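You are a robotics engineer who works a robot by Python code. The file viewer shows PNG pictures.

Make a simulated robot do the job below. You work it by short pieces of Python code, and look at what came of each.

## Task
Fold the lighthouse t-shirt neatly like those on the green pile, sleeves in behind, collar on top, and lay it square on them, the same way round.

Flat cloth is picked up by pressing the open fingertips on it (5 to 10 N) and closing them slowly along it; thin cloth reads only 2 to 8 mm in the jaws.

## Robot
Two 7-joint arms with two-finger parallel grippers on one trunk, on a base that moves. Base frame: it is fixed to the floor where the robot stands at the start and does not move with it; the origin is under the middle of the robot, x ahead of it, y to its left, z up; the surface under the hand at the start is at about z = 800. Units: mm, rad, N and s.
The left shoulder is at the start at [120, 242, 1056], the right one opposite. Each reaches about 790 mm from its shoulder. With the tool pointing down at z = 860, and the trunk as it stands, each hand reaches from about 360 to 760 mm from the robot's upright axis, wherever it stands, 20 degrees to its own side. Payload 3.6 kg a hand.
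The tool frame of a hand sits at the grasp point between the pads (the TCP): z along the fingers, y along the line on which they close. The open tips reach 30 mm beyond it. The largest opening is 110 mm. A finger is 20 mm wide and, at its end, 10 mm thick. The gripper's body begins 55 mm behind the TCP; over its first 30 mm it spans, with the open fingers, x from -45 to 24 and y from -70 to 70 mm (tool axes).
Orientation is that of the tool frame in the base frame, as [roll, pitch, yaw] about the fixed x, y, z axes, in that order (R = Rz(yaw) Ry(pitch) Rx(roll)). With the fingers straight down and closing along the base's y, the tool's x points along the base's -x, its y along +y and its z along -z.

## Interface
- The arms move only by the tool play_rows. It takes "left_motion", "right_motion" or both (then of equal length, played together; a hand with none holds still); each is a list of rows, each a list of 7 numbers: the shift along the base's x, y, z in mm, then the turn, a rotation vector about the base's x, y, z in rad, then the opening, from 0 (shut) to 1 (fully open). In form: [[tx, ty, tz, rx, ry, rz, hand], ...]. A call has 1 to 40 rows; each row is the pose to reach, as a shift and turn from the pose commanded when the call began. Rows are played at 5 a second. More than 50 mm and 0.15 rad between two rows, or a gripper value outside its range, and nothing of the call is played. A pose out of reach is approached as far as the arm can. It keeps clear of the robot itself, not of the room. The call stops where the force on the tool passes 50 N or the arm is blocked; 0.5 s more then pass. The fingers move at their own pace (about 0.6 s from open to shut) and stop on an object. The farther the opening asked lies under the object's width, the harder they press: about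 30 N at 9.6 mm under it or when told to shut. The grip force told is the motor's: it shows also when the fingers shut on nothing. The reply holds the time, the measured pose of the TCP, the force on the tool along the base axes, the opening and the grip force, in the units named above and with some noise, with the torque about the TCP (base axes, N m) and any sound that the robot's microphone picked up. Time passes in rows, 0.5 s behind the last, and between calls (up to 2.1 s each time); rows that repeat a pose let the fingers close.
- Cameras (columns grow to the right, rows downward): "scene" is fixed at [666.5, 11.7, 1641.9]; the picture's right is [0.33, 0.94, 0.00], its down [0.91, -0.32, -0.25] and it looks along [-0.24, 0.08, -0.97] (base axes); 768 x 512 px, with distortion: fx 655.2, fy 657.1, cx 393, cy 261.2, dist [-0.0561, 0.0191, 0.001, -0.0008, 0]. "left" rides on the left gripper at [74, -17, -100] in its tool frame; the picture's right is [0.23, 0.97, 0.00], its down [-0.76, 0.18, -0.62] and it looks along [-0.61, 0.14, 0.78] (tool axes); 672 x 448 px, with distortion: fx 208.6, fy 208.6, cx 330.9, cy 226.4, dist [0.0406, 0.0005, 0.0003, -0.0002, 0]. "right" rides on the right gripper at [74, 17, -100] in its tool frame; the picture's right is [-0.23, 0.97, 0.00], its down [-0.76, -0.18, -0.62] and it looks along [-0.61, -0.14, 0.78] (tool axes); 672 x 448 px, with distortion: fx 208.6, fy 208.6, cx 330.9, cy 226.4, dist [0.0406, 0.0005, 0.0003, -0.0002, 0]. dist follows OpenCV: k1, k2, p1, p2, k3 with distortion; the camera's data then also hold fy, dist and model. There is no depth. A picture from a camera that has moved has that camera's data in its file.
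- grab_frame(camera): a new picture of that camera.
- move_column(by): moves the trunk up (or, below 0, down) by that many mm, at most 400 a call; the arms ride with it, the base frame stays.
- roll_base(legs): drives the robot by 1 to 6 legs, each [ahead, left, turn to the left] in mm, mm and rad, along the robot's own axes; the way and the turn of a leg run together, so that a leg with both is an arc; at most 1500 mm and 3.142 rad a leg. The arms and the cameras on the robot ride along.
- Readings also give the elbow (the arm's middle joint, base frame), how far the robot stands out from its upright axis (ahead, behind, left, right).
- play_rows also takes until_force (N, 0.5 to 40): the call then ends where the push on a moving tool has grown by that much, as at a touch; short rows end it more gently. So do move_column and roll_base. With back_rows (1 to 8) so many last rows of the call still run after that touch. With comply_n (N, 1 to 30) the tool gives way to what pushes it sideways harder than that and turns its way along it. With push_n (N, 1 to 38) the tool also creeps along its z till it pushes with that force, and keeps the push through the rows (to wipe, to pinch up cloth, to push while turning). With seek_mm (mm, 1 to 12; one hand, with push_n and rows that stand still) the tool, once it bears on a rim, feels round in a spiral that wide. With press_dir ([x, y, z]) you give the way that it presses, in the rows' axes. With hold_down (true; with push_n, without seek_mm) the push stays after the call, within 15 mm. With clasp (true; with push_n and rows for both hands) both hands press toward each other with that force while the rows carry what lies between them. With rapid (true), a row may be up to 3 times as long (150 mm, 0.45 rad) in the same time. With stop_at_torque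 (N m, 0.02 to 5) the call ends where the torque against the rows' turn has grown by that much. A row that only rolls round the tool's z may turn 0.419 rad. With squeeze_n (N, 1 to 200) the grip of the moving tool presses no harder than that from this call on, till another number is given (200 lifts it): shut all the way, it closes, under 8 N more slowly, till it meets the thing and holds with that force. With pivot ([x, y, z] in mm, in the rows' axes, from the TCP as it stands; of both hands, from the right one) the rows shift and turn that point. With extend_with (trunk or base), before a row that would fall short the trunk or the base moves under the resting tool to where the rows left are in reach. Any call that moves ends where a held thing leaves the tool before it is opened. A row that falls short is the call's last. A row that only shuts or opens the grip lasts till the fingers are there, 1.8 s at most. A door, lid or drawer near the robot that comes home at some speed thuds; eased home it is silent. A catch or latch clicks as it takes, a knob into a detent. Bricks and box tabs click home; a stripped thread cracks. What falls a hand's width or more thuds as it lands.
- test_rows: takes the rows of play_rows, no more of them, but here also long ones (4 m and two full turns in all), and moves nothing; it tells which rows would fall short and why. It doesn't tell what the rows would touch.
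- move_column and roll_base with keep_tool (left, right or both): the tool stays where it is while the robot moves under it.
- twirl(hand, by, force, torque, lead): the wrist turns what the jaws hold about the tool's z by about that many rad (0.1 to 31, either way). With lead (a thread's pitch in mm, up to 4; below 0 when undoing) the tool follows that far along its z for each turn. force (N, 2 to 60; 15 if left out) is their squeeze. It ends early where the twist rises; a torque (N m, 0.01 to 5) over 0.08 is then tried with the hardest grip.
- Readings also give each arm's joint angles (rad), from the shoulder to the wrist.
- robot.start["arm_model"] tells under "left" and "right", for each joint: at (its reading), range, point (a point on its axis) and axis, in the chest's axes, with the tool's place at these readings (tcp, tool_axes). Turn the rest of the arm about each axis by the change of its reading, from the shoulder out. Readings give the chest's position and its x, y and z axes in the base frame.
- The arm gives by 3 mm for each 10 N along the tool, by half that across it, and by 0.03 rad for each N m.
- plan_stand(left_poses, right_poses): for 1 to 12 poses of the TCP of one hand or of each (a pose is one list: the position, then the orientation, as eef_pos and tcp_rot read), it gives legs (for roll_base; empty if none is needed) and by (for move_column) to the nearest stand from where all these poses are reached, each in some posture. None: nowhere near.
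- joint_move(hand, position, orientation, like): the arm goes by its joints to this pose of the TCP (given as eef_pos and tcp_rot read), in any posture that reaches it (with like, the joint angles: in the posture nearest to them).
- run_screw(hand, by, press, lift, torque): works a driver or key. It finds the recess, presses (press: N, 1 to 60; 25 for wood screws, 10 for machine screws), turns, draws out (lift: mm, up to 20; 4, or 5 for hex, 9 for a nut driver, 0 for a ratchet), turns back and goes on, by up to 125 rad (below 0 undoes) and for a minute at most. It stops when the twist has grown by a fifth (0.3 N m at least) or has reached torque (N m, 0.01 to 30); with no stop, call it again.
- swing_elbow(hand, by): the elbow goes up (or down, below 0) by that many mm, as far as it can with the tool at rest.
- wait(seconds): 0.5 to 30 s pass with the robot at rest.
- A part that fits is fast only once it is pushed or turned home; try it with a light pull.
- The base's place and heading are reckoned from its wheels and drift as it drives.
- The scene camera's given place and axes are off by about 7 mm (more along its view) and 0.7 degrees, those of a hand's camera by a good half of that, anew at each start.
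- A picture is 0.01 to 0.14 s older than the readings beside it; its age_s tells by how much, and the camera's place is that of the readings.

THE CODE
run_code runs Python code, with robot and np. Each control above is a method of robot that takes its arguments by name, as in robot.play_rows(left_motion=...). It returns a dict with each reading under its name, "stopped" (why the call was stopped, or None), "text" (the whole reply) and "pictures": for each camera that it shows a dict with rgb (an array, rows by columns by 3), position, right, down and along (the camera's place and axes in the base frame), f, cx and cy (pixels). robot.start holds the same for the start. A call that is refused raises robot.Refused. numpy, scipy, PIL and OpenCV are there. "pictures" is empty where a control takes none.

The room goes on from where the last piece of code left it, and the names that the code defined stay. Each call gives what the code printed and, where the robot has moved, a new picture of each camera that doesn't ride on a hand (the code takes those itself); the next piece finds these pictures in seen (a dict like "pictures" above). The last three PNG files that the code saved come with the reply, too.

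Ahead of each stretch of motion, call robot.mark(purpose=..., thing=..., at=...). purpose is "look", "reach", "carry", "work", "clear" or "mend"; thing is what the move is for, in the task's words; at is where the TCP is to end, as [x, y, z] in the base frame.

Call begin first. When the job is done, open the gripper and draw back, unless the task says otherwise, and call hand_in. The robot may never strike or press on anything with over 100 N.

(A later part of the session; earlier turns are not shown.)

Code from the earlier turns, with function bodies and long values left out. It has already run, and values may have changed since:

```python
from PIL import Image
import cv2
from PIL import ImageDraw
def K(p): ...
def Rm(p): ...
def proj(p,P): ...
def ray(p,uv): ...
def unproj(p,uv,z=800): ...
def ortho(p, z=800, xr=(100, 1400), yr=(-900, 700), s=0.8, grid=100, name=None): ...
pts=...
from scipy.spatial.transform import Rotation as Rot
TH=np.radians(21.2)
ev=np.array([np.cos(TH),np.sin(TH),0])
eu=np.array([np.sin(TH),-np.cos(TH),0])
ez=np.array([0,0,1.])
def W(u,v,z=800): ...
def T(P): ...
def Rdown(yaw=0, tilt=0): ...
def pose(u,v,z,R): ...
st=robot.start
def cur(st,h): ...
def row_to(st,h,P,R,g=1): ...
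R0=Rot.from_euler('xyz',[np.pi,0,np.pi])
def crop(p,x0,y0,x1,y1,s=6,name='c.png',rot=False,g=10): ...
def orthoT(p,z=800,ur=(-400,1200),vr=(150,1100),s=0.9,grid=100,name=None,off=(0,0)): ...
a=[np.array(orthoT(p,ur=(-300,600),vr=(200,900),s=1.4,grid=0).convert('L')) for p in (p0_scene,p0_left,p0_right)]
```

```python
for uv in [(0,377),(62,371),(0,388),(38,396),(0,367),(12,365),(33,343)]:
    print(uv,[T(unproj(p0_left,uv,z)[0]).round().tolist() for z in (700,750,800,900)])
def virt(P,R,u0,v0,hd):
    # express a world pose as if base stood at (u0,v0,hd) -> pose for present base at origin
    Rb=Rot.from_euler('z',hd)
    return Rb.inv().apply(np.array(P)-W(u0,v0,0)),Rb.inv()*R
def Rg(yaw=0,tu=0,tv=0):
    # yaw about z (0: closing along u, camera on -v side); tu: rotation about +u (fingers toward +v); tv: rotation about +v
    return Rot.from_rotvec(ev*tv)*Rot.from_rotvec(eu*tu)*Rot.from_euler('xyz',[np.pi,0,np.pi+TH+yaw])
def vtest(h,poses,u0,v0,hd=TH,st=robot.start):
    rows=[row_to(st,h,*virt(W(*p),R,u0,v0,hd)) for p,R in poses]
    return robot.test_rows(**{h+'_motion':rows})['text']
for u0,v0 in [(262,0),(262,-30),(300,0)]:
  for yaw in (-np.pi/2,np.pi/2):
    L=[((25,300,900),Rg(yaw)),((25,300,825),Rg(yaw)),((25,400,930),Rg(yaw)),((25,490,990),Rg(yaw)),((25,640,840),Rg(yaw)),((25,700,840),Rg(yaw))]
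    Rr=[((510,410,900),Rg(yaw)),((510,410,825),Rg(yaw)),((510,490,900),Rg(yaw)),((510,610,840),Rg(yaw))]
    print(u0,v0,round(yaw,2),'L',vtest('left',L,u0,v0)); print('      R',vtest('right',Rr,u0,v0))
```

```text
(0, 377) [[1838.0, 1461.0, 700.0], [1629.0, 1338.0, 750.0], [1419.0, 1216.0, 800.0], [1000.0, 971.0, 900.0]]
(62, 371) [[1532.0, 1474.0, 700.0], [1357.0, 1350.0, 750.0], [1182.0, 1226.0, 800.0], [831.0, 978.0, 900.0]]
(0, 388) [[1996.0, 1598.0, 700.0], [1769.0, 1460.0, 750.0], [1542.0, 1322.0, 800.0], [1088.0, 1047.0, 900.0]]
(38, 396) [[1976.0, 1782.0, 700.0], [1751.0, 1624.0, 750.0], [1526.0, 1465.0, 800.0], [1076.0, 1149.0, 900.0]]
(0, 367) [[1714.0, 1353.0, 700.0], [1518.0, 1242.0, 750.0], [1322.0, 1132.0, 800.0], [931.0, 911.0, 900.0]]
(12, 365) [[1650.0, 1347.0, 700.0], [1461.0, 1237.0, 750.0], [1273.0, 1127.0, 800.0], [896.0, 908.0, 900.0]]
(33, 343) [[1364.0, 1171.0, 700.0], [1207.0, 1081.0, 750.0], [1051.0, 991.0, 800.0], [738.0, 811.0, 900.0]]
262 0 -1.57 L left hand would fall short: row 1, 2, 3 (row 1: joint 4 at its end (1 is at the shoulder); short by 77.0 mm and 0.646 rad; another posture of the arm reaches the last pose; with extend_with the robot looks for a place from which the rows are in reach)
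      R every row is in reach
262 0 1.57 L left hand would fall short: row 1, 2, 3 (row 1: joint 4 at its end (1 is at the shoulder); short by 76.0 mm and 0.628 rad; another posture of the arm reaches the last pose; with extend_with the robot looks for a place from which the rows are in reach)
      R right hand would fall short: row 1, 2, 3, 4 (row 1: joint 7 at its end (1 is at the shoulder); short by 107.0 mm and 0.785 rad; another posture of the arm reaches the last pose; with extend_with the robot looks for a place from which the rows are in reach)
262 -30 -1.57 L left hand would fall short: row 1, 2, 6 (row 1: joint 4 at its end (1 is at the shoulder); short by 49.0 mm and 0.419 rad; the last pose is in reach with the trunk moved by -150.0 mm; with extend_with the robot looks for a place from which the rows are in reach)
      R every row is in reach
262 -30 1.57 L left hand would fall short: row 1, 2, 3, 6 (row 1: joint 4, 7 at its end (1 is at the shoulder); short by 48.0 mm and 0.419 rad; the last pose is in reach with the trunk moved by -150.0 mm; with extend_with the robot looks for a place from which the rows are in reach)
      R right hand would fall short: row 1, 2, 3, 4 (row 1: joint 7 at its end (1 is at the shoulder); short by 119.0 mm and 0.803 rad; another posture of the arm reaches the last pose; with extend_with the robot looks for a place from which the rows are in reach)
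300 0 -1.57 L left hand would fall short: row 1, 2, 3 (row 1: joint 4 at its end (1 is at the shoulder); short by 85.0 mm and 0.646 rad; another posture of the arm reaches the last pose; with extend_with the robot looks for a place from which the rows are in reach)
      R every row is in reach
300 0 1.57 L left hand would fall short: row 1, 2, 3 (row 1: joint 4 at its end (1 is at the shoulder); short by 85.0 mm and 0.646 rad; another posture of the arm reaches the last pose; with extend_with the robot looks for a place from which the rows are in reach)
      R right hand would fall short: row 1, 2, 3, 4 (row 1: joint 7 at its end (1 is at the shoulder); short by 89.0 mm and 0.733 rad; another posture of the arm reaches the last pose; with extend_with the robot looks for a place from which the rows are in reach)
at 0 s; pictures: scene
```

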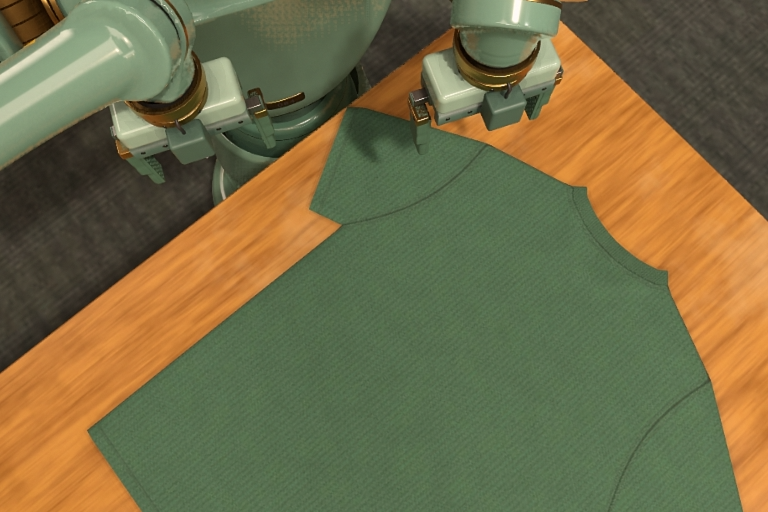

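```python
ims=[orthoT(p,z=0,ur=(-2000,3200),vr=(-1000,2200),s=0.2,grid=500) for p in (p0_left,p0_right)]
Image.fromarray(np.vstack([np.array(i) for i in ims])).save('floor.png')
for u0,v0 in [(262,-245),(300,-270),(350,-240)]:
    yaw=-np.pi/2
    L=[((25,300,950),Rg(yaw)),((25,300,825),Rg(yaw)),((25,325,825),Rg(yaw)),((25,110,860),Rg(yaw)),((25,180,940),Rg(yaw)),((25,272,985),Rg(yaw)),((25,425,845),Rg(yaw,0.1)),((25,490,840),Rg(yaw,0.25))]
    Rr=[((510,410,950),Rg(yaw)),((510,410,825),Rg(yaw)),((510,425,825),Rg(yaw)),((510,210,850),Rg(yaw)),((510,272,890),Rg(yaw)),((510,390,840),Rg(yaw))]
    print(u0,v0,'L',vtest('left',L,u0,v0)); print('      R',vtest('right',Rr,u0,v0))
```

```text
262 -245 L left hand would fall short: row 4 (row 4: joint 4 at its end (1 is at the shoulder); short by 9.0 mm and 0.0 rad; another posture of the arm reaches the last pose; with extend_with the robot looks for a place from which the rows are in reach)
      R every row is in reach
300 -270 L every row is in reach
      R every row is in reach
350 -240 L every row is in reach
      R every row is in reach
at 0 s; pictures: scene, floor.png
```

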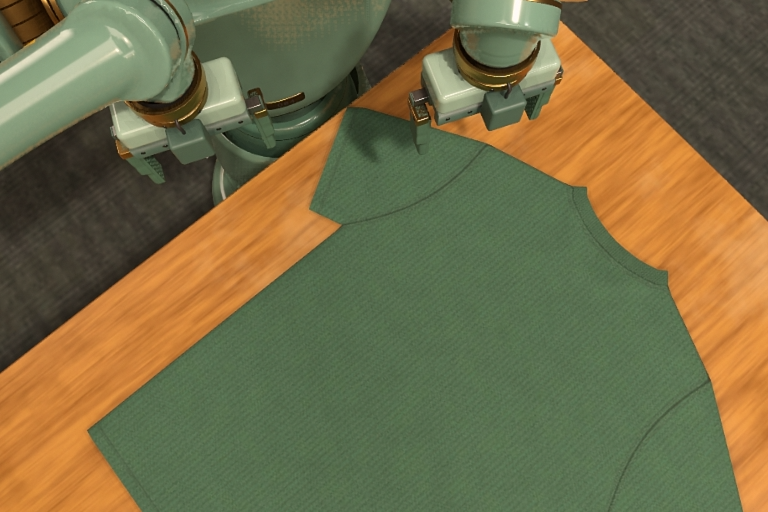

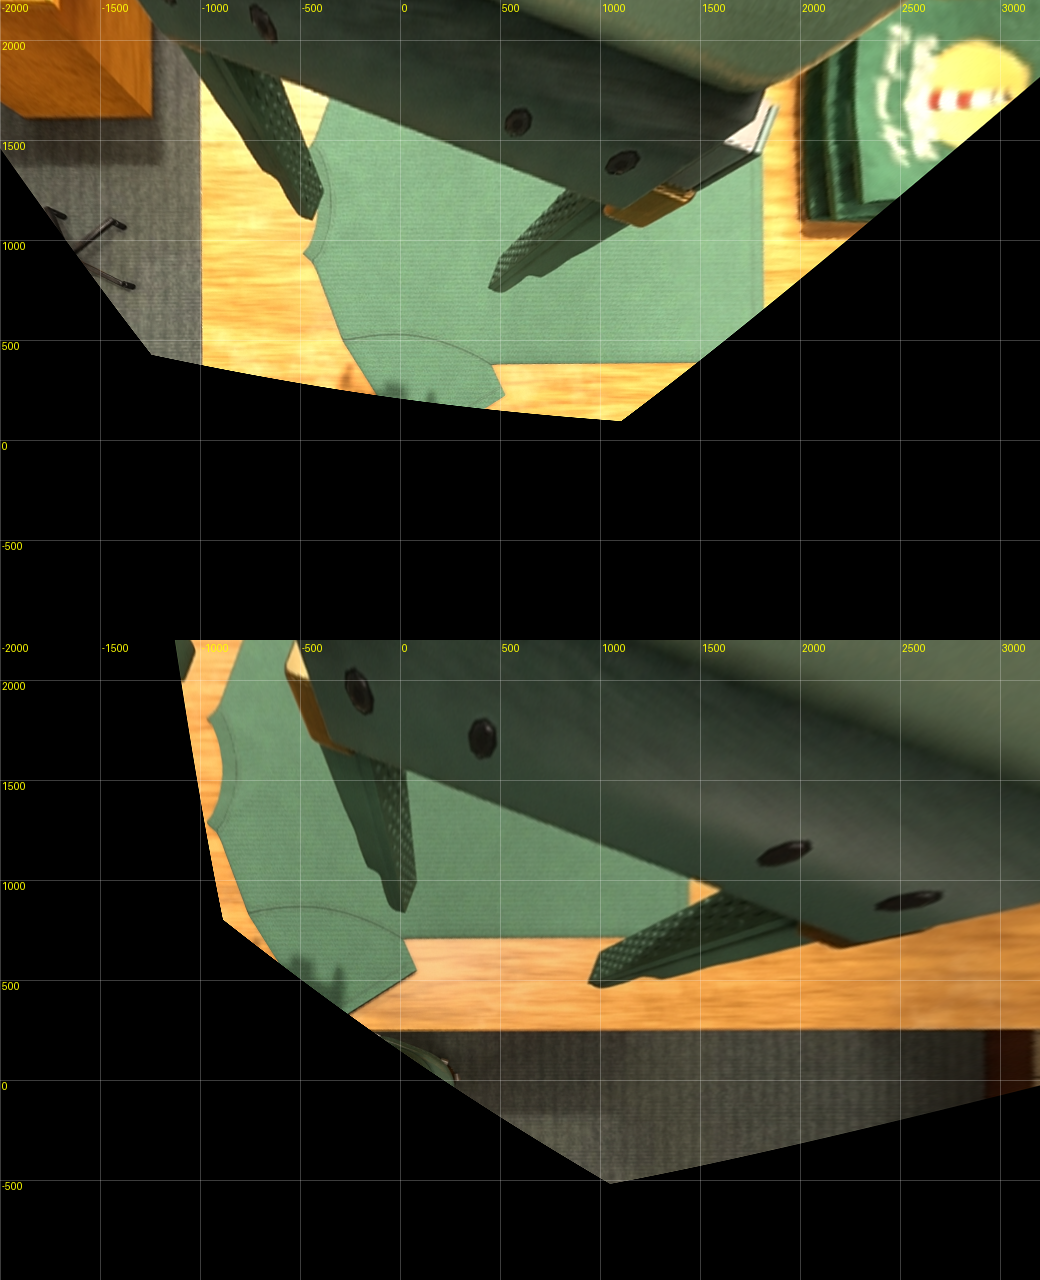

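```python
def leg_to(st,u0,v0,hd):
    x,y,h=st['robot x, y, heading']
    D=W(u0,v0,0)[:2]-np.array([x,y]); th=hd-h
    a=-(h+th/2); d=np.array([[np.cos(a),-np.sin(a)],[np.sin(a),np.cos(a)]])@D
    if abs(th)>1e-4: d*=th/(2*np.sin(th/2))
    return [float(d[0]),float(d[1]),float(th)]
def show(r):
    global st
    st=r
    x,y,h=r['robot x, y, heading']
    print('t',r['t'],'stopped',r['stopped'],'base uv',T([x,y,0])[:2].round(1),'hd',round(np.degrees(h-TH),1),'chest',T(r['chest position']).round())
    for h in('left','right'):
        print(h,T(r[h+'_eef_pos']).round(1),'F',T(r[h+'_contact_force']).round(1),'w',r[h+'_gripper_width'],'gf',r[h+'_finger_force'],'q',r[h+'_joint angles'])
    extra=[l for l in r['text'].split('\n') if not any(l.startswith(k) for k in ('t:','left_','right_','trunk','robot x','stands','chest'))]
    if extra: print(extra)
pics={}
def grab(tag,cams=('left','right','scene')):
    for c in cams:
        pics[tag,c]=robot.grab_frame(camera=c)['pictures'][c]
def save2(p,name,rot=False,s=2):
    im=Image.fromarray(p['rgb']).resize((int(p['rgb'].shape[1]*s),int(p['rgb'].shape[0]*s)),Image.LANCZOS)
    (im.rotate(180) if rot else im).save(name)
lg=leg_to(st,340,-245,TH); print(lg)
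robot.mark(purpose='reach',thing='lighthouse t-shirt, near cuff and hem corner',at=W(160,195,1046).tolist())
r=robot.roll_base(legs=[lg]); show(r); print(r['text'])
grab('b1')
save2(pics['b1','left'],'l.png',True);save2(pics['b1','right'],'r.png',True)
```

```text
[-179.11726998546933, -380.48431745170535, 0.3690098014227979]
t 3.0 stopped None base uv [ 346.5 -246.5] hd -0.0 chest [ 346. -146. 1062.]
left [ 161.7  154.9 1046.3] F [-0.9  1.2 -0.1] w 110.2 gf 0.0 q [2.485, 0.829, -1.639, 2.14, 2.841, -2.065, 2.025]
right [ 429.6   91.4 1034.9] F [-0.1 -0.1  0.3] w 110.0 gf 0.0 q [2.295, 0.511, -1.347, 2.234, -1.679, 2.04, -2.032]
t: 3.0
left_eef_pos: [202.9, -94.7, 1046.3]
left_tcp_rot: [-3.14, -0.002, -2.771]
left_contact_force: [0.8, 1.3, -0.1]
left_moment: [-0.01, -0.03, -0.05]
left_gripper_width: 110.2
left_finger_force: 0.0
left_joint angles: [2.485, 0.829, -1.639, 2.14, 2.841, -2.065, 2.025]
left_elbow: [15.5, 123.5, 1193.6]
right_eef_pos: [240.6, -367.5, 1034.9]
right_tcp_rot: [-3.14, -0.001, -2.772]
right_contact_force: [-0.1, 0.1, 0.3]
right_moment: [0.0, -0.03, -0.04]
right_gripper_width: 110.0
right_finger_force: 0.0
right_joint angles: [2.295, 0.511, -1.347, 2.234, -1.679, 2.04, -2.032]
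right_elbow: [376.8, -622.2, 1182.8]
trunk travel left (down, up): [-175.0, 588.0]
robot x, y, heading: [-104.5, -412.2, 0.37]
stands out: [460.0, 288.0, 516.0, 433.0]
chest position: [-11.0, -375.3, 1061.5]
chest axes: [[0.8945, 0.3468, -0.2822], [-0.3616, 0.9323, -0.0006], [0.2629, 0.1026, 0.9594]]
at 3 s; pictures: scene, l.png, r.png
```

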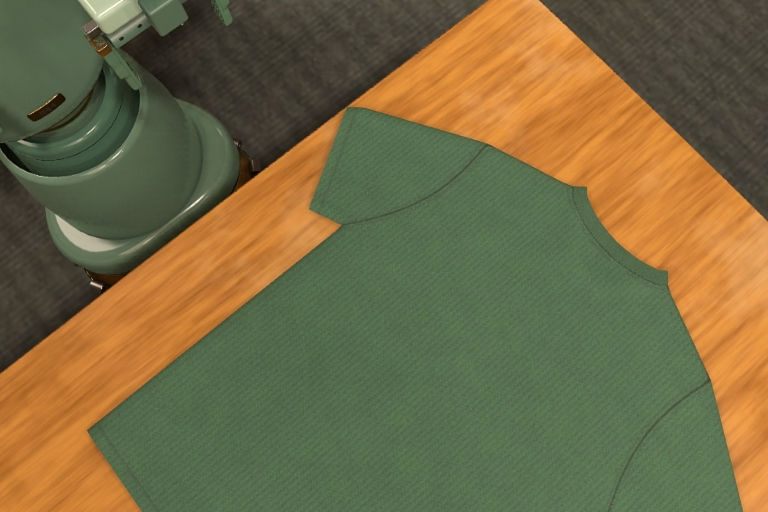

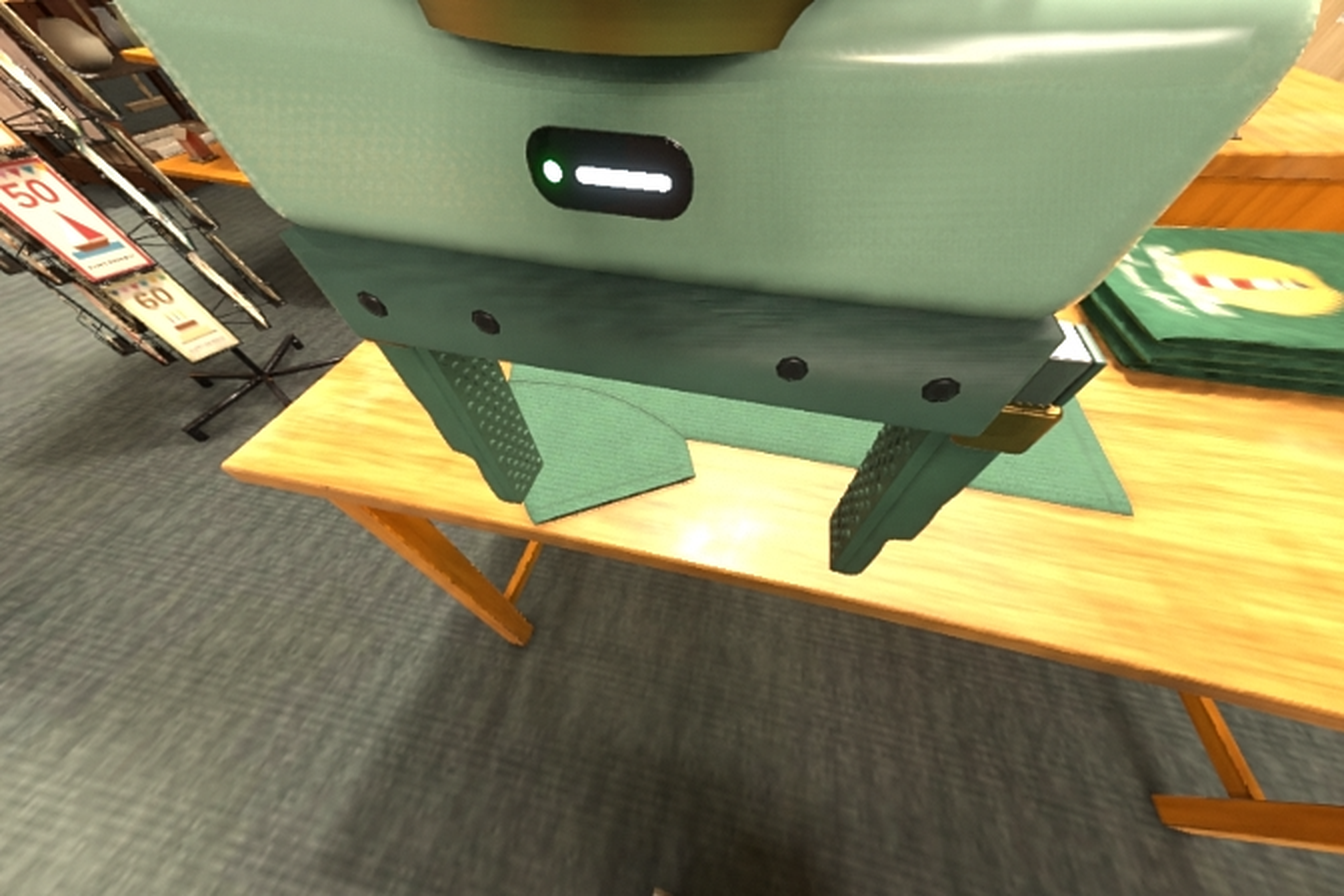

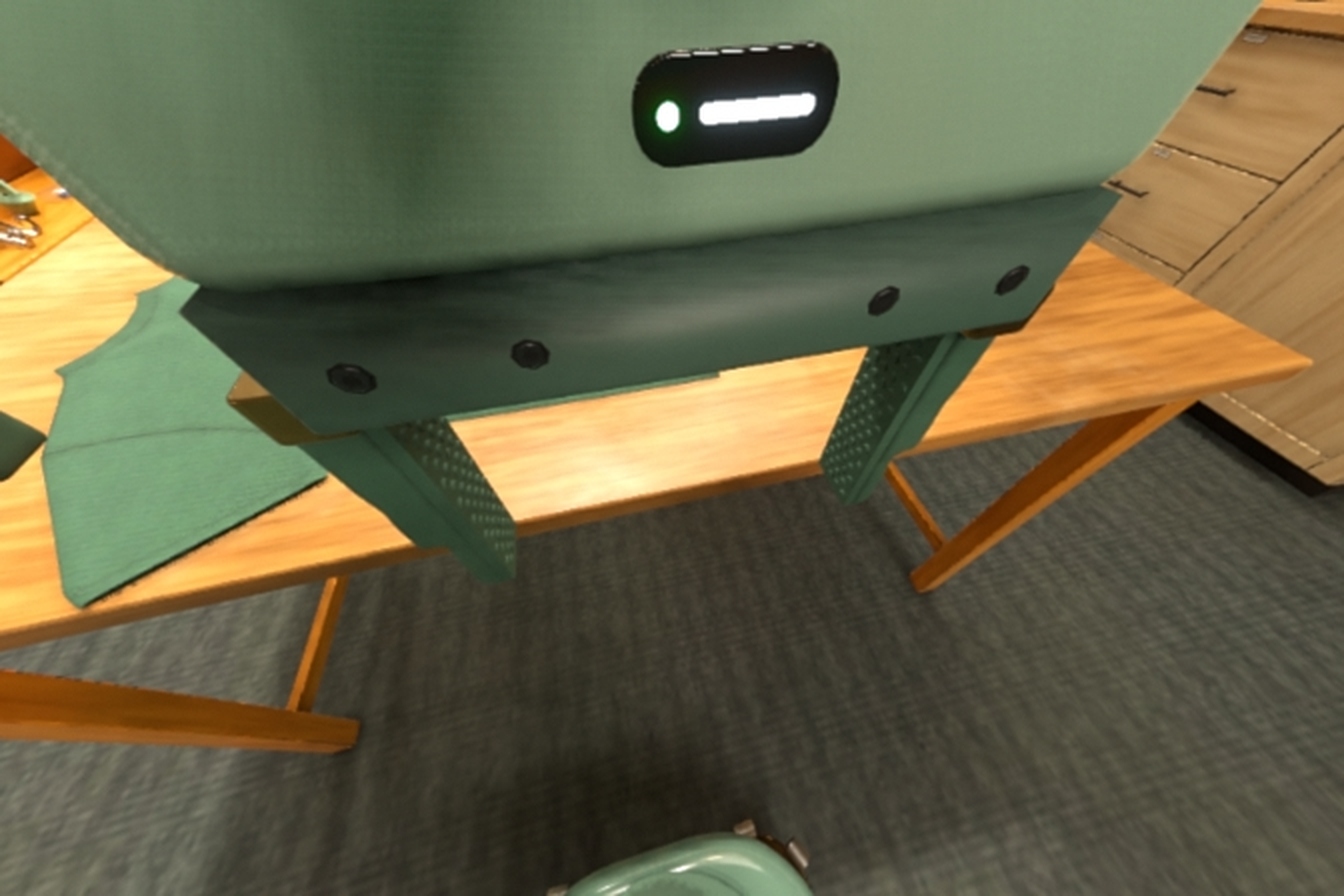

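```python
ims=[orthoT(pics['b1',c],z=0,ur=(-1500,2500),vr=(-600,1600),s=0.28,grid=250) for c in ('left','right')]
Image.fromarray(np.vstack([np.array(i) for i in ims])).save('floor.png')
ims=[orthoT(pics['b1',c],z=800,ur=(-400,1250),vr=(150,800),s=0.8,grid=100) for c in ('left','right')]
Image.fromarray(np.vstack([np.array(i) for i in ims])).save('top.png')
crop(pics['b1','left'],0,240,150,370,7,'c1.png')
```

```text
at 3 s; pictures: floor.png, top.png, c1.png
```

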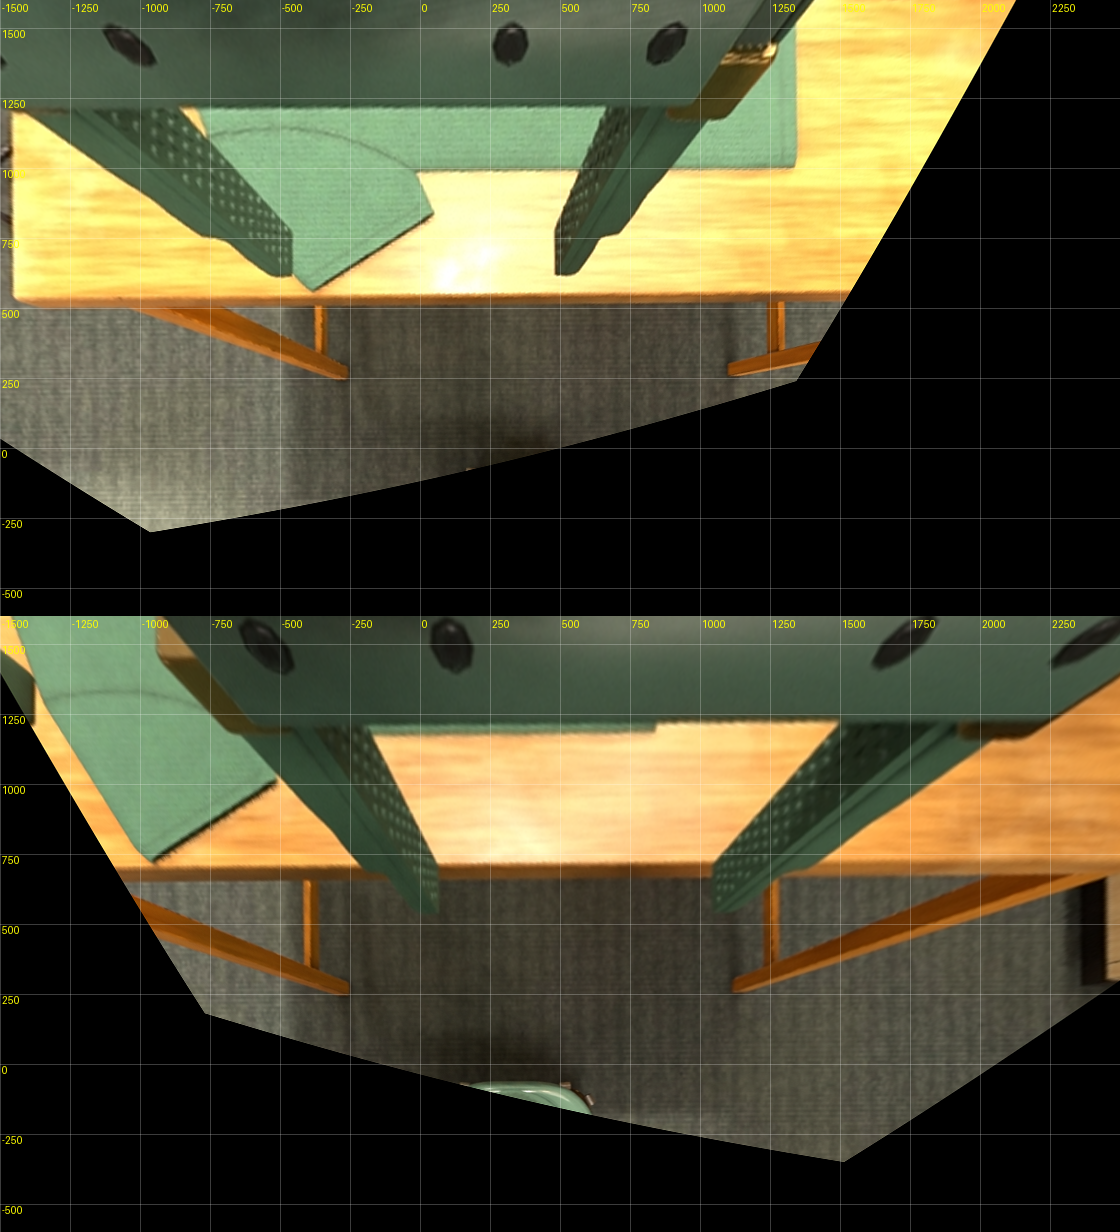

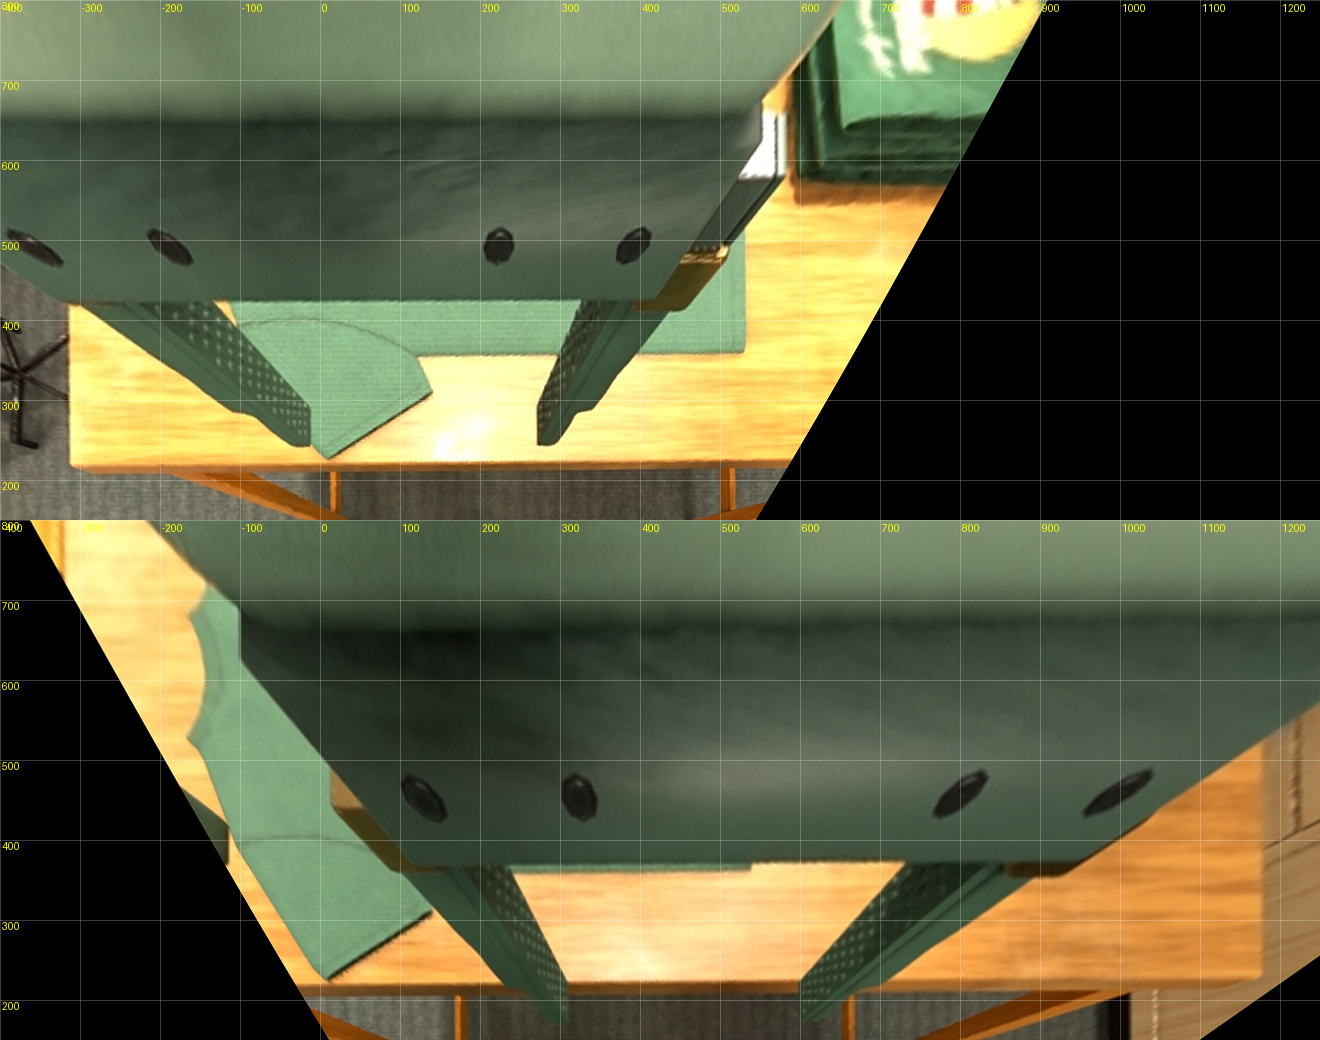

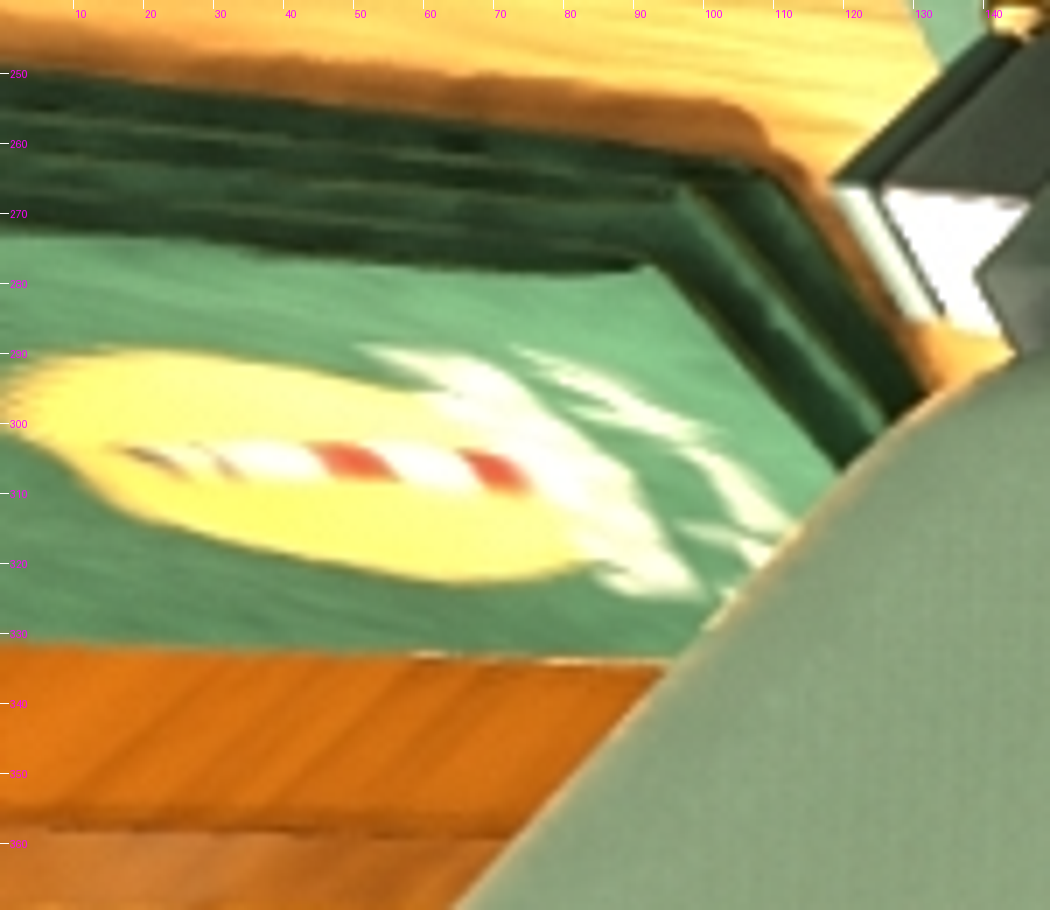

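```python
from scipy.spatial.transform import Slerp
from scipy.interpolate import PchipInterpolator
def curT(h,s=None):
    s=s or st
    return T(s[h+'_eef_pos']),Rot.from_euler('xyz',s[h+'_tcp_rot']),min(1,max(0,s[h+'_gripper_width']/110))
def path(start,wps,n,ease=True):
    # wps: list of (t in 0..1, (u,v,z), R, opening 0..1); returns n absolute poses
    ts=[0]+[w[0] for w in wps]; P=[start[0]]+[np.array(w[1],float) for w in wps]
    Rs=Rot.concatenate([start[1]]+[w[2] for w in wps]); G=[start[2]]+[w[3] for w in wps]
    s=np.arange(1,n+1)/n
    if ease: s=0.45*s+0.55*(3*s*s-2*s**3)
    s=np.clip(s,0,1)
    Pi=PchipInterpolator(ts,np.array(P))(s); Ri=Slerp(ts,Rs)(s); Gi=np.interp(s,ts,G)
    return [(Pi[i],Ri[i],float(np.clip(Gi[i],0,1))) for i in range(n)]
def rows_of(start,poses):
    p0,r0=start[0],start[1]
    rows=[[*map(float,W(*(p-p0))),*map(float,(R*r0.inv()).as_rotvec()),float(g)] for p,R,g in poses]
    return rows
def steps(start,poses):
    P=np.array([start[0]]+[p[0] for p in poses]); Rs=[start[1]]+[p[1] for p in poses]
    return round(np.linalg.norm(np.diff(P,axis=0),axis=1).max(),1),round(max((Rs[i+1]*Rs[i].inv()).magnitude() for i in range(len(poses))),3)
def play(L=None,R=None,sL=None,sR=None,test=False,**kw):
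    a={}
    if L is not None: sL=sL or curT('left'); a['left_motion']=rows_of(sL,L); print('L steps',steps(sL,L))
    if R is not None: sR=sR or curT('right'); a['right_motion']=rows_of(sR,R); print('R steps',steps(sR,R))
    t=robot.test_rows(**a)['text']; print('test:',t)
    if test: return t
    if 'every row' not in t and not kw.pop('force',False): print('NOT PLAYED'); return None
    kw.pop('force',None)
    r=robot.play_rows(**a,**kw); show(r); return r
RV=Rg(-np.pi/2)
for uv in [(0,357),(75,359)]: print([T(unproj(pics['b1','left'],uv,z)[0]).round().tolist() for z in (700,750,800,850)])
sL=curT('left'); sR=curT('right')
L=path(sL,[(0.6,(70,250,985),Rg(-1.0),0.6),(1,(38,283,895),RV,50/110)],15)
R=path(sR,[(0.6,(495,315,990),Rg(-1.0),0.6),(1,(518,396,895),RV,50/110)],15)
robot.mark(purpose='reach',thing='lighthouse t-shirt, near cuff and hem corner',at=W(38,283,830).tolist())
r=play(L,R)
grab('pre1')
save2(pics['pre1','left'],'l.png',True);save2(pics['pre1','right'],'r.png',True)
```

```text
[[1382.0, 1500.0, 700.0], [1247.0, 1341.0, 750.0], [1112.0, 1182.0, 800.0], [978.0, 1023.0, 850.0]]
[[1115.0, 1504.0, 700.0], [1010.0, 1345.0, 750.0], [905.0, 1185.0, 800.0], [801.0, 1026.0, 850.0]]
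L steps (np.float64(19.8), 0.142)
R steps (np.float64(31.6), 0.141)
test: every row is in reach
t 7.5 stopped None base uv [ 346.3 -246.3] hd -0.0 chest [ 344. -146. 1063.]
left [ 41.2 281.5 895.6] F [ 0.   0.1 -0.1] w 50.0 gf 0.2 q [1.567, 0.972, -1.1, 1.824, 2.32, -2.313, 0.08]
right [517.8 395.3 894.9] F [-0.3  0.  -1.3] w 50.0 gf 0.0 q [1.97, 0.445, -1.679, 1.208, -2.054, 1.883, -1.419]
["left joints allow a turn about the tool's z of: [3.491, -3.142]", "right joints allow a turn about the tool's z of: [4.712, -1.571]"]
at 7 s; pictures: scene, l.png, r.png
```

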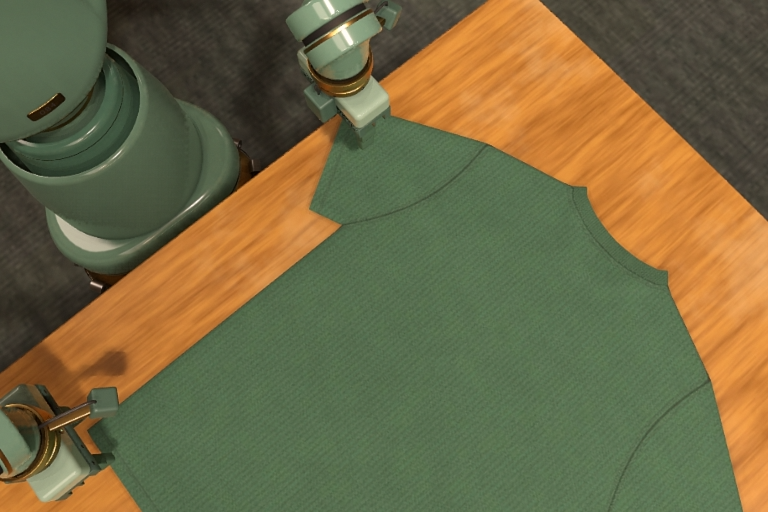

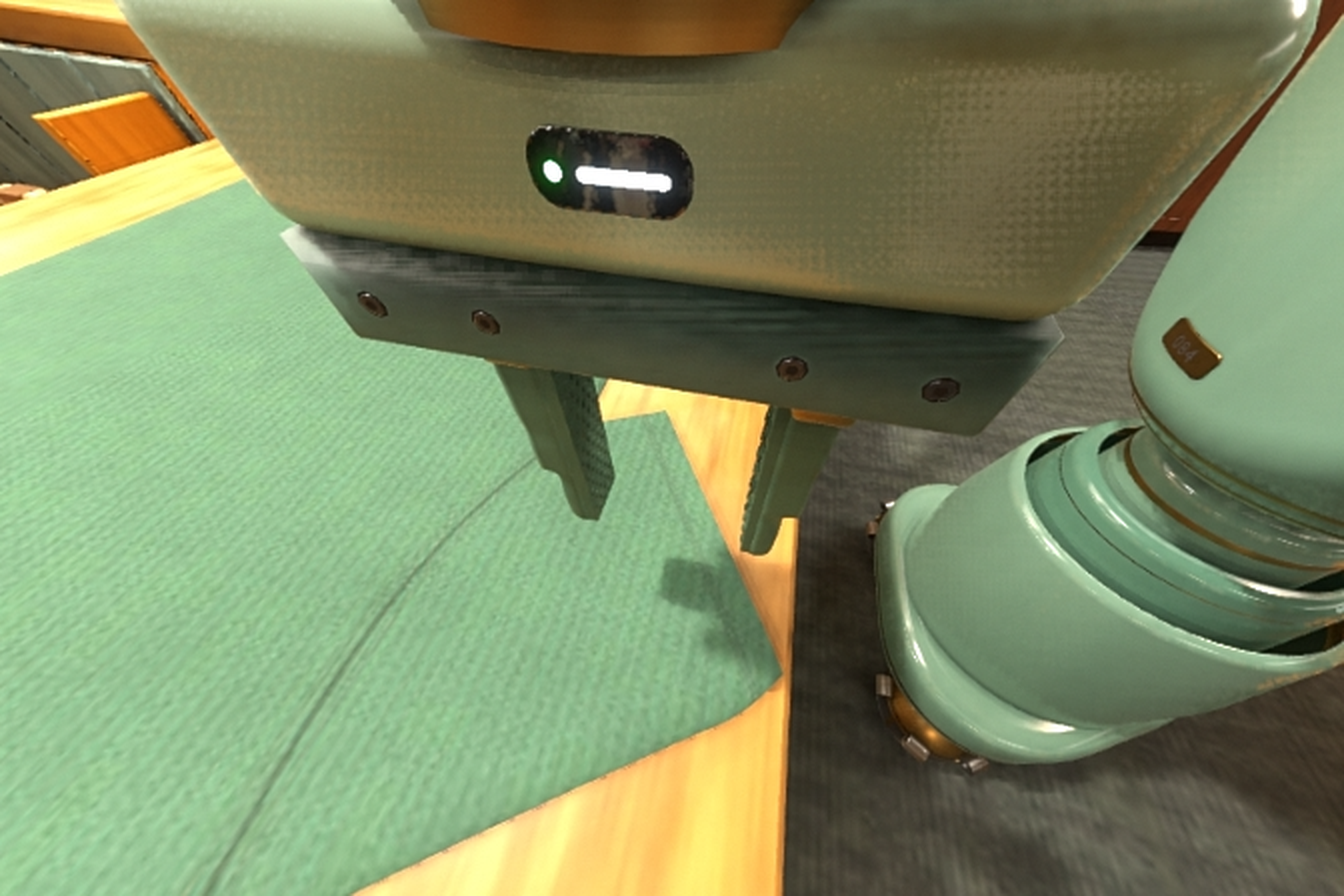

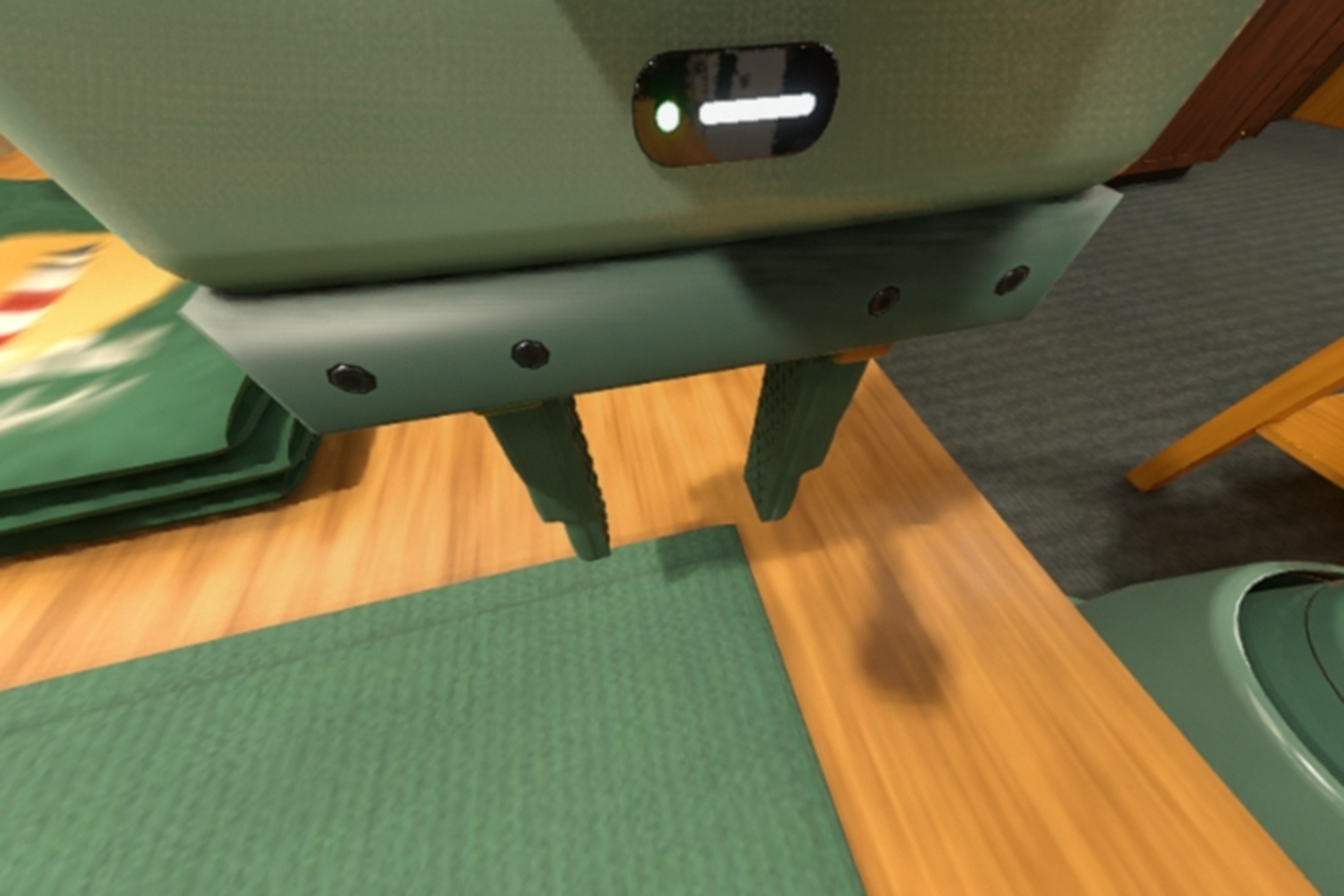

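```python
from scipy.optimize import least_squares
from scipy.spatial import cKDTree
def edges(p,sig=0.8):
    a=p['rgb'].astype(np.float32); s=cv2.GaussianBlur((a[...,0]-a[...,1]),(0,0),sig)
    g=(s<-12).astype(np.uint8); o=(s>8).astype(np.uint8)
    k=np.ones((7,7),np.uint8)
    lo=cv2.erode(s,k); hi=cv2.dilate(s,k); f=s-(lo+hi)/2
    ok=(lo<-15)&(hi>5)
    out=[]
    m=(f[:,:-1]*f[:,1:]<0)&ok[:,:-1]; y,x=np.nonzero(m); out.append(np.c_[x+f[y,x]/(f[y,x]-f[y,x+1]),y])
    m=(f[:-1]*f[1:]<0)&ok[:-1]; y,x=np.nonzero(m); out.append(np.c_[x,y+f[y,x]/(f[y,x]-f[y+1,x])])
    return np.vstack(out)
views={'s':pics['b1','scene'],'l0':p0_left,'r0':p0_right,'l1':pics['b1','left'],'r1':pics['b1','right'],'l2':pics['pre1','left'],'r2':pics['pre1','right']}
E={k:edges(p) for k,p in views.items()}
import matplotlib
```

```text
Traceback (most recent call last):
  File "code11", line 16, in <module>
    import matplotlib
ModuleNotFoundError: No module named 'matplotlib'
at 7 s; pictures: none, as the robot has not moved
```

```python
cols={'s':(255,255,255),'l0':(255,0,0),'r0':(255,160,0),'l1':(0,255,0),'r1':(0,255,255),'l2':(255,0,255),'r2':(90,120,255)}
def plotpts(D,name,ur=(-250,650),vr=(180,780),s=1.6):
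    I=Image.new('RGB',(int((ur[1]-ur[0])*s),int((vr[1]-vr[0])*s))); d=ImageDraw.Draw(I)
    for u in range(-400,1300,50): d.line([((u-ur[0])*s,0),((u-ur[0])*s,I.size[1])],fill=(40,40,40)); d.text(((u-ur[0])*s+2,2),str(u))
    for v in range(0,1100,50): d.line([(0,(vr[1]-v)*s),(I.size[0],(vr[1]-v)*s)],fill=(40,40,40)); d.text((2,(vr[1]-v)*s),str(v))
    for k,P in D.items():
        for q in P: d.point(((q[0]-ur[0])*s,(vr[1]-q[1])*s),fill=cols.get(k,(255,255,0)))
    I.save(name)
plotpts({k:T(unproj(views[k],E[k],802)) for k in views},'pl.png')
```

```text
at 7 s; pictures: pl.png
```

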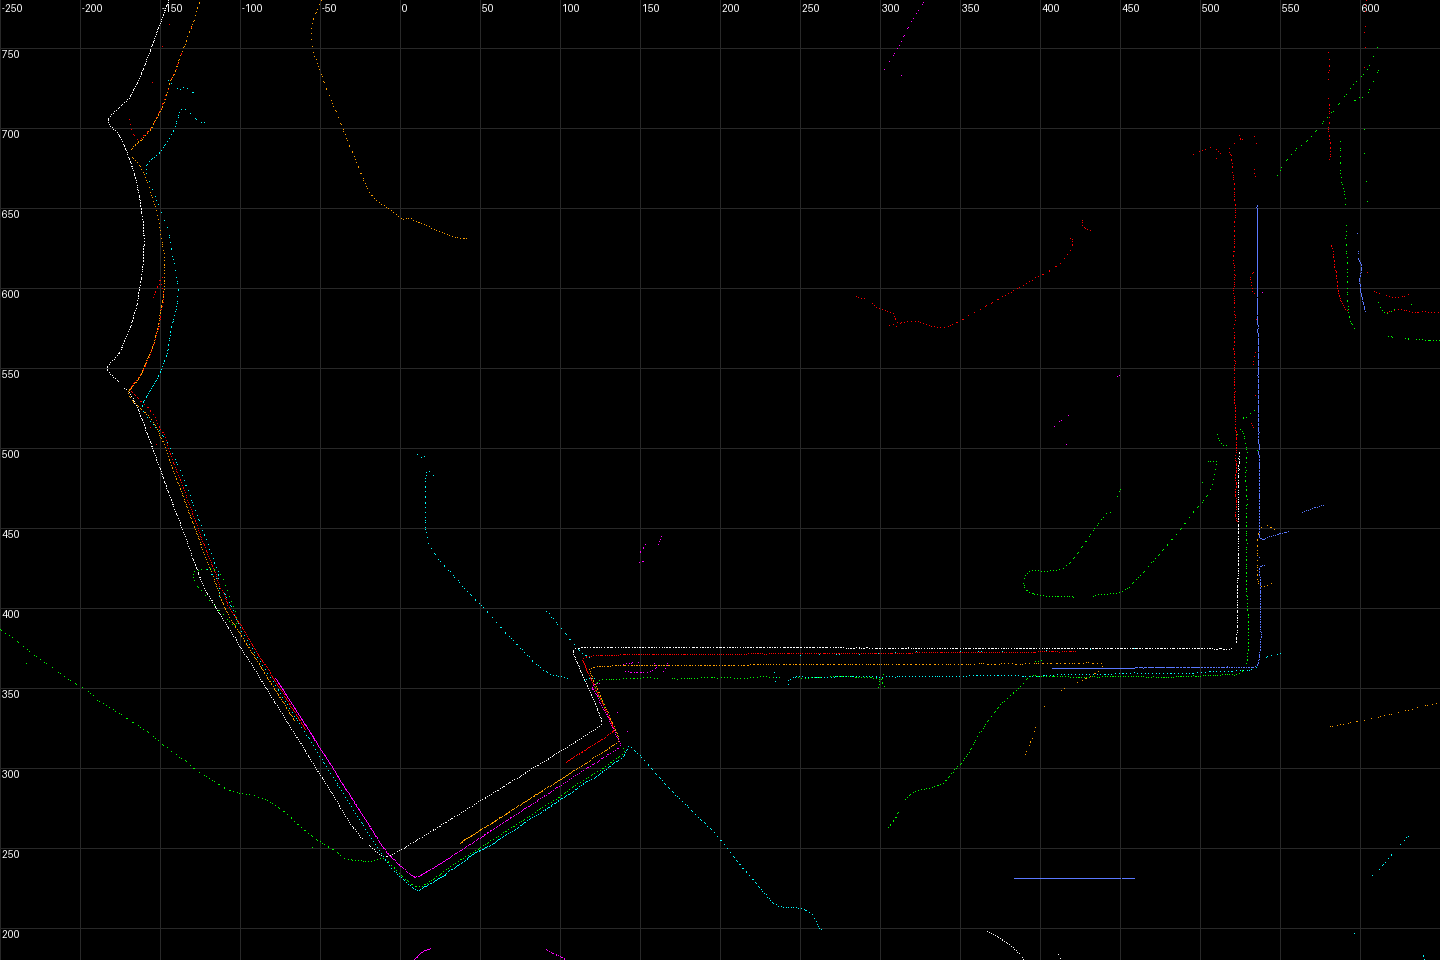

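```python
def adj(p,d,drift=None):
    # d: 3 shift (camera axes, mm) + 3 rot (camera axes, rad); drift: (du,dv,dth) odometry->world about (300,400)
    R=Rm(p); q=dict(p)
    pos=p['position']+np.asarray(d[:3])@R
    R2=Rot.from_rotvec(d[3:]).as_matrix()@R
    if drift is not None:
        c=W(300,400,0); Rz=Rot.from_euler('z',drift[2]).as_matrix()
        pos=Rz@(pos-c)+c+W(drift[0],drift[1],0); R2=R2@Rz.T
    q['position']=pos; q['right'],q['down'],q['along']=R2
    return q
Ps=T(unproj(views['s'],E['s'],802))
sel=(Ps[:,1]>235)&(Ps[:,0]>-200)&(Ps[:,0]<540)
Es=E['s'][sel]
def cams(x):
    out={'s':adj(views['s'],x[1:7])}
    for k in views:
        if k=='s':continue
        out[k]=adj(views[k],x[7:13] if k[0]=='l' else x[13:19],None if k[1]=='0' else x[19:22])
    return out
sig=np.r_[15,[5,5,9],[.008]*3,[2.5]*3,[.005]*3,[2.5]*3,[.005]*3,10,10,.01]
x=np.zeros(22); x[0]=0
def normals(P):
    t=cKDTree(P); N=[]
    for q in P:
        nb=P[t.query_ball_point(q,6)]; w,v=np.linalg.eigh(np.cov(nb.T)) if len(nb)>2 else (None,np.eye(2)); N.append(v[:,0])
    return np.array(N)
for thr in (25,18,10,6,4,3):
    C=cams(x); S=T(unproj(C['s'],Es,802+x[0]))[:,:2]; N=normals(S); tr=cKDTree(S); M={}
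    for k in views:
        if k=='s':continue
        P=T(unproj(C[k],E[k],802+x[0]))[:,:2]; d,i=tr.query(P); m=np.nonzero(d<thr)[0]
        nn=normals(P[m]); m=m[np.abs((nn*N[i[m]]).sum(1))>0.95]
        M[k]=(E[k][m],i[m])
    def res(x):
        C=cams(x); S=T(unproj(C['s'],Es,802+x[0]))[:,:2]; r=[x/sig]
        for k,(e,i) in M.items():
            P=T(unproj(C[k],e,802+x[0]))[:,:2]; dd=((P-S[i])*N[i]).sum(1)
            r.append(np.arcsinh(dd/1.5)*np.sqrt(15/len(e)))
        return np.concatenate(r)
    x=least_squares(res,x,x_scale=sig).x
print('zt',802+x[0]); print('scene',x[1:7].round(4),'\nleft',x[7:13].round(4),'\nright',x[13:19].round(4),'\ndrift',x[19:].round(4))
xc=x.copy(); C=cams(x)
plotpts({k:T(unproj(C[k],E[k],802+x[0])) for k in views},'pl.png')
```

```text
zt 798.0285936514059
scene [-1.9804e+00  1.2058e+00  6.1008e+00  8.0000e-04  1.4000e-02  3.5000e-03] 
left [-1.7158e+00  1.2700e-01 -4.6614e+00  1.7000e-03  1.3000e-03 -2.6000e-03] 
right [-5.7850e-01 -4.1600e-01  3.5798e+00  1.0000e-03 -1.1000e-03 -3.0000e-03] 
drift [-4.3544e+00  6.2317e+00 -2.1000e-03]
at 7 s; pictures: pl.png
```

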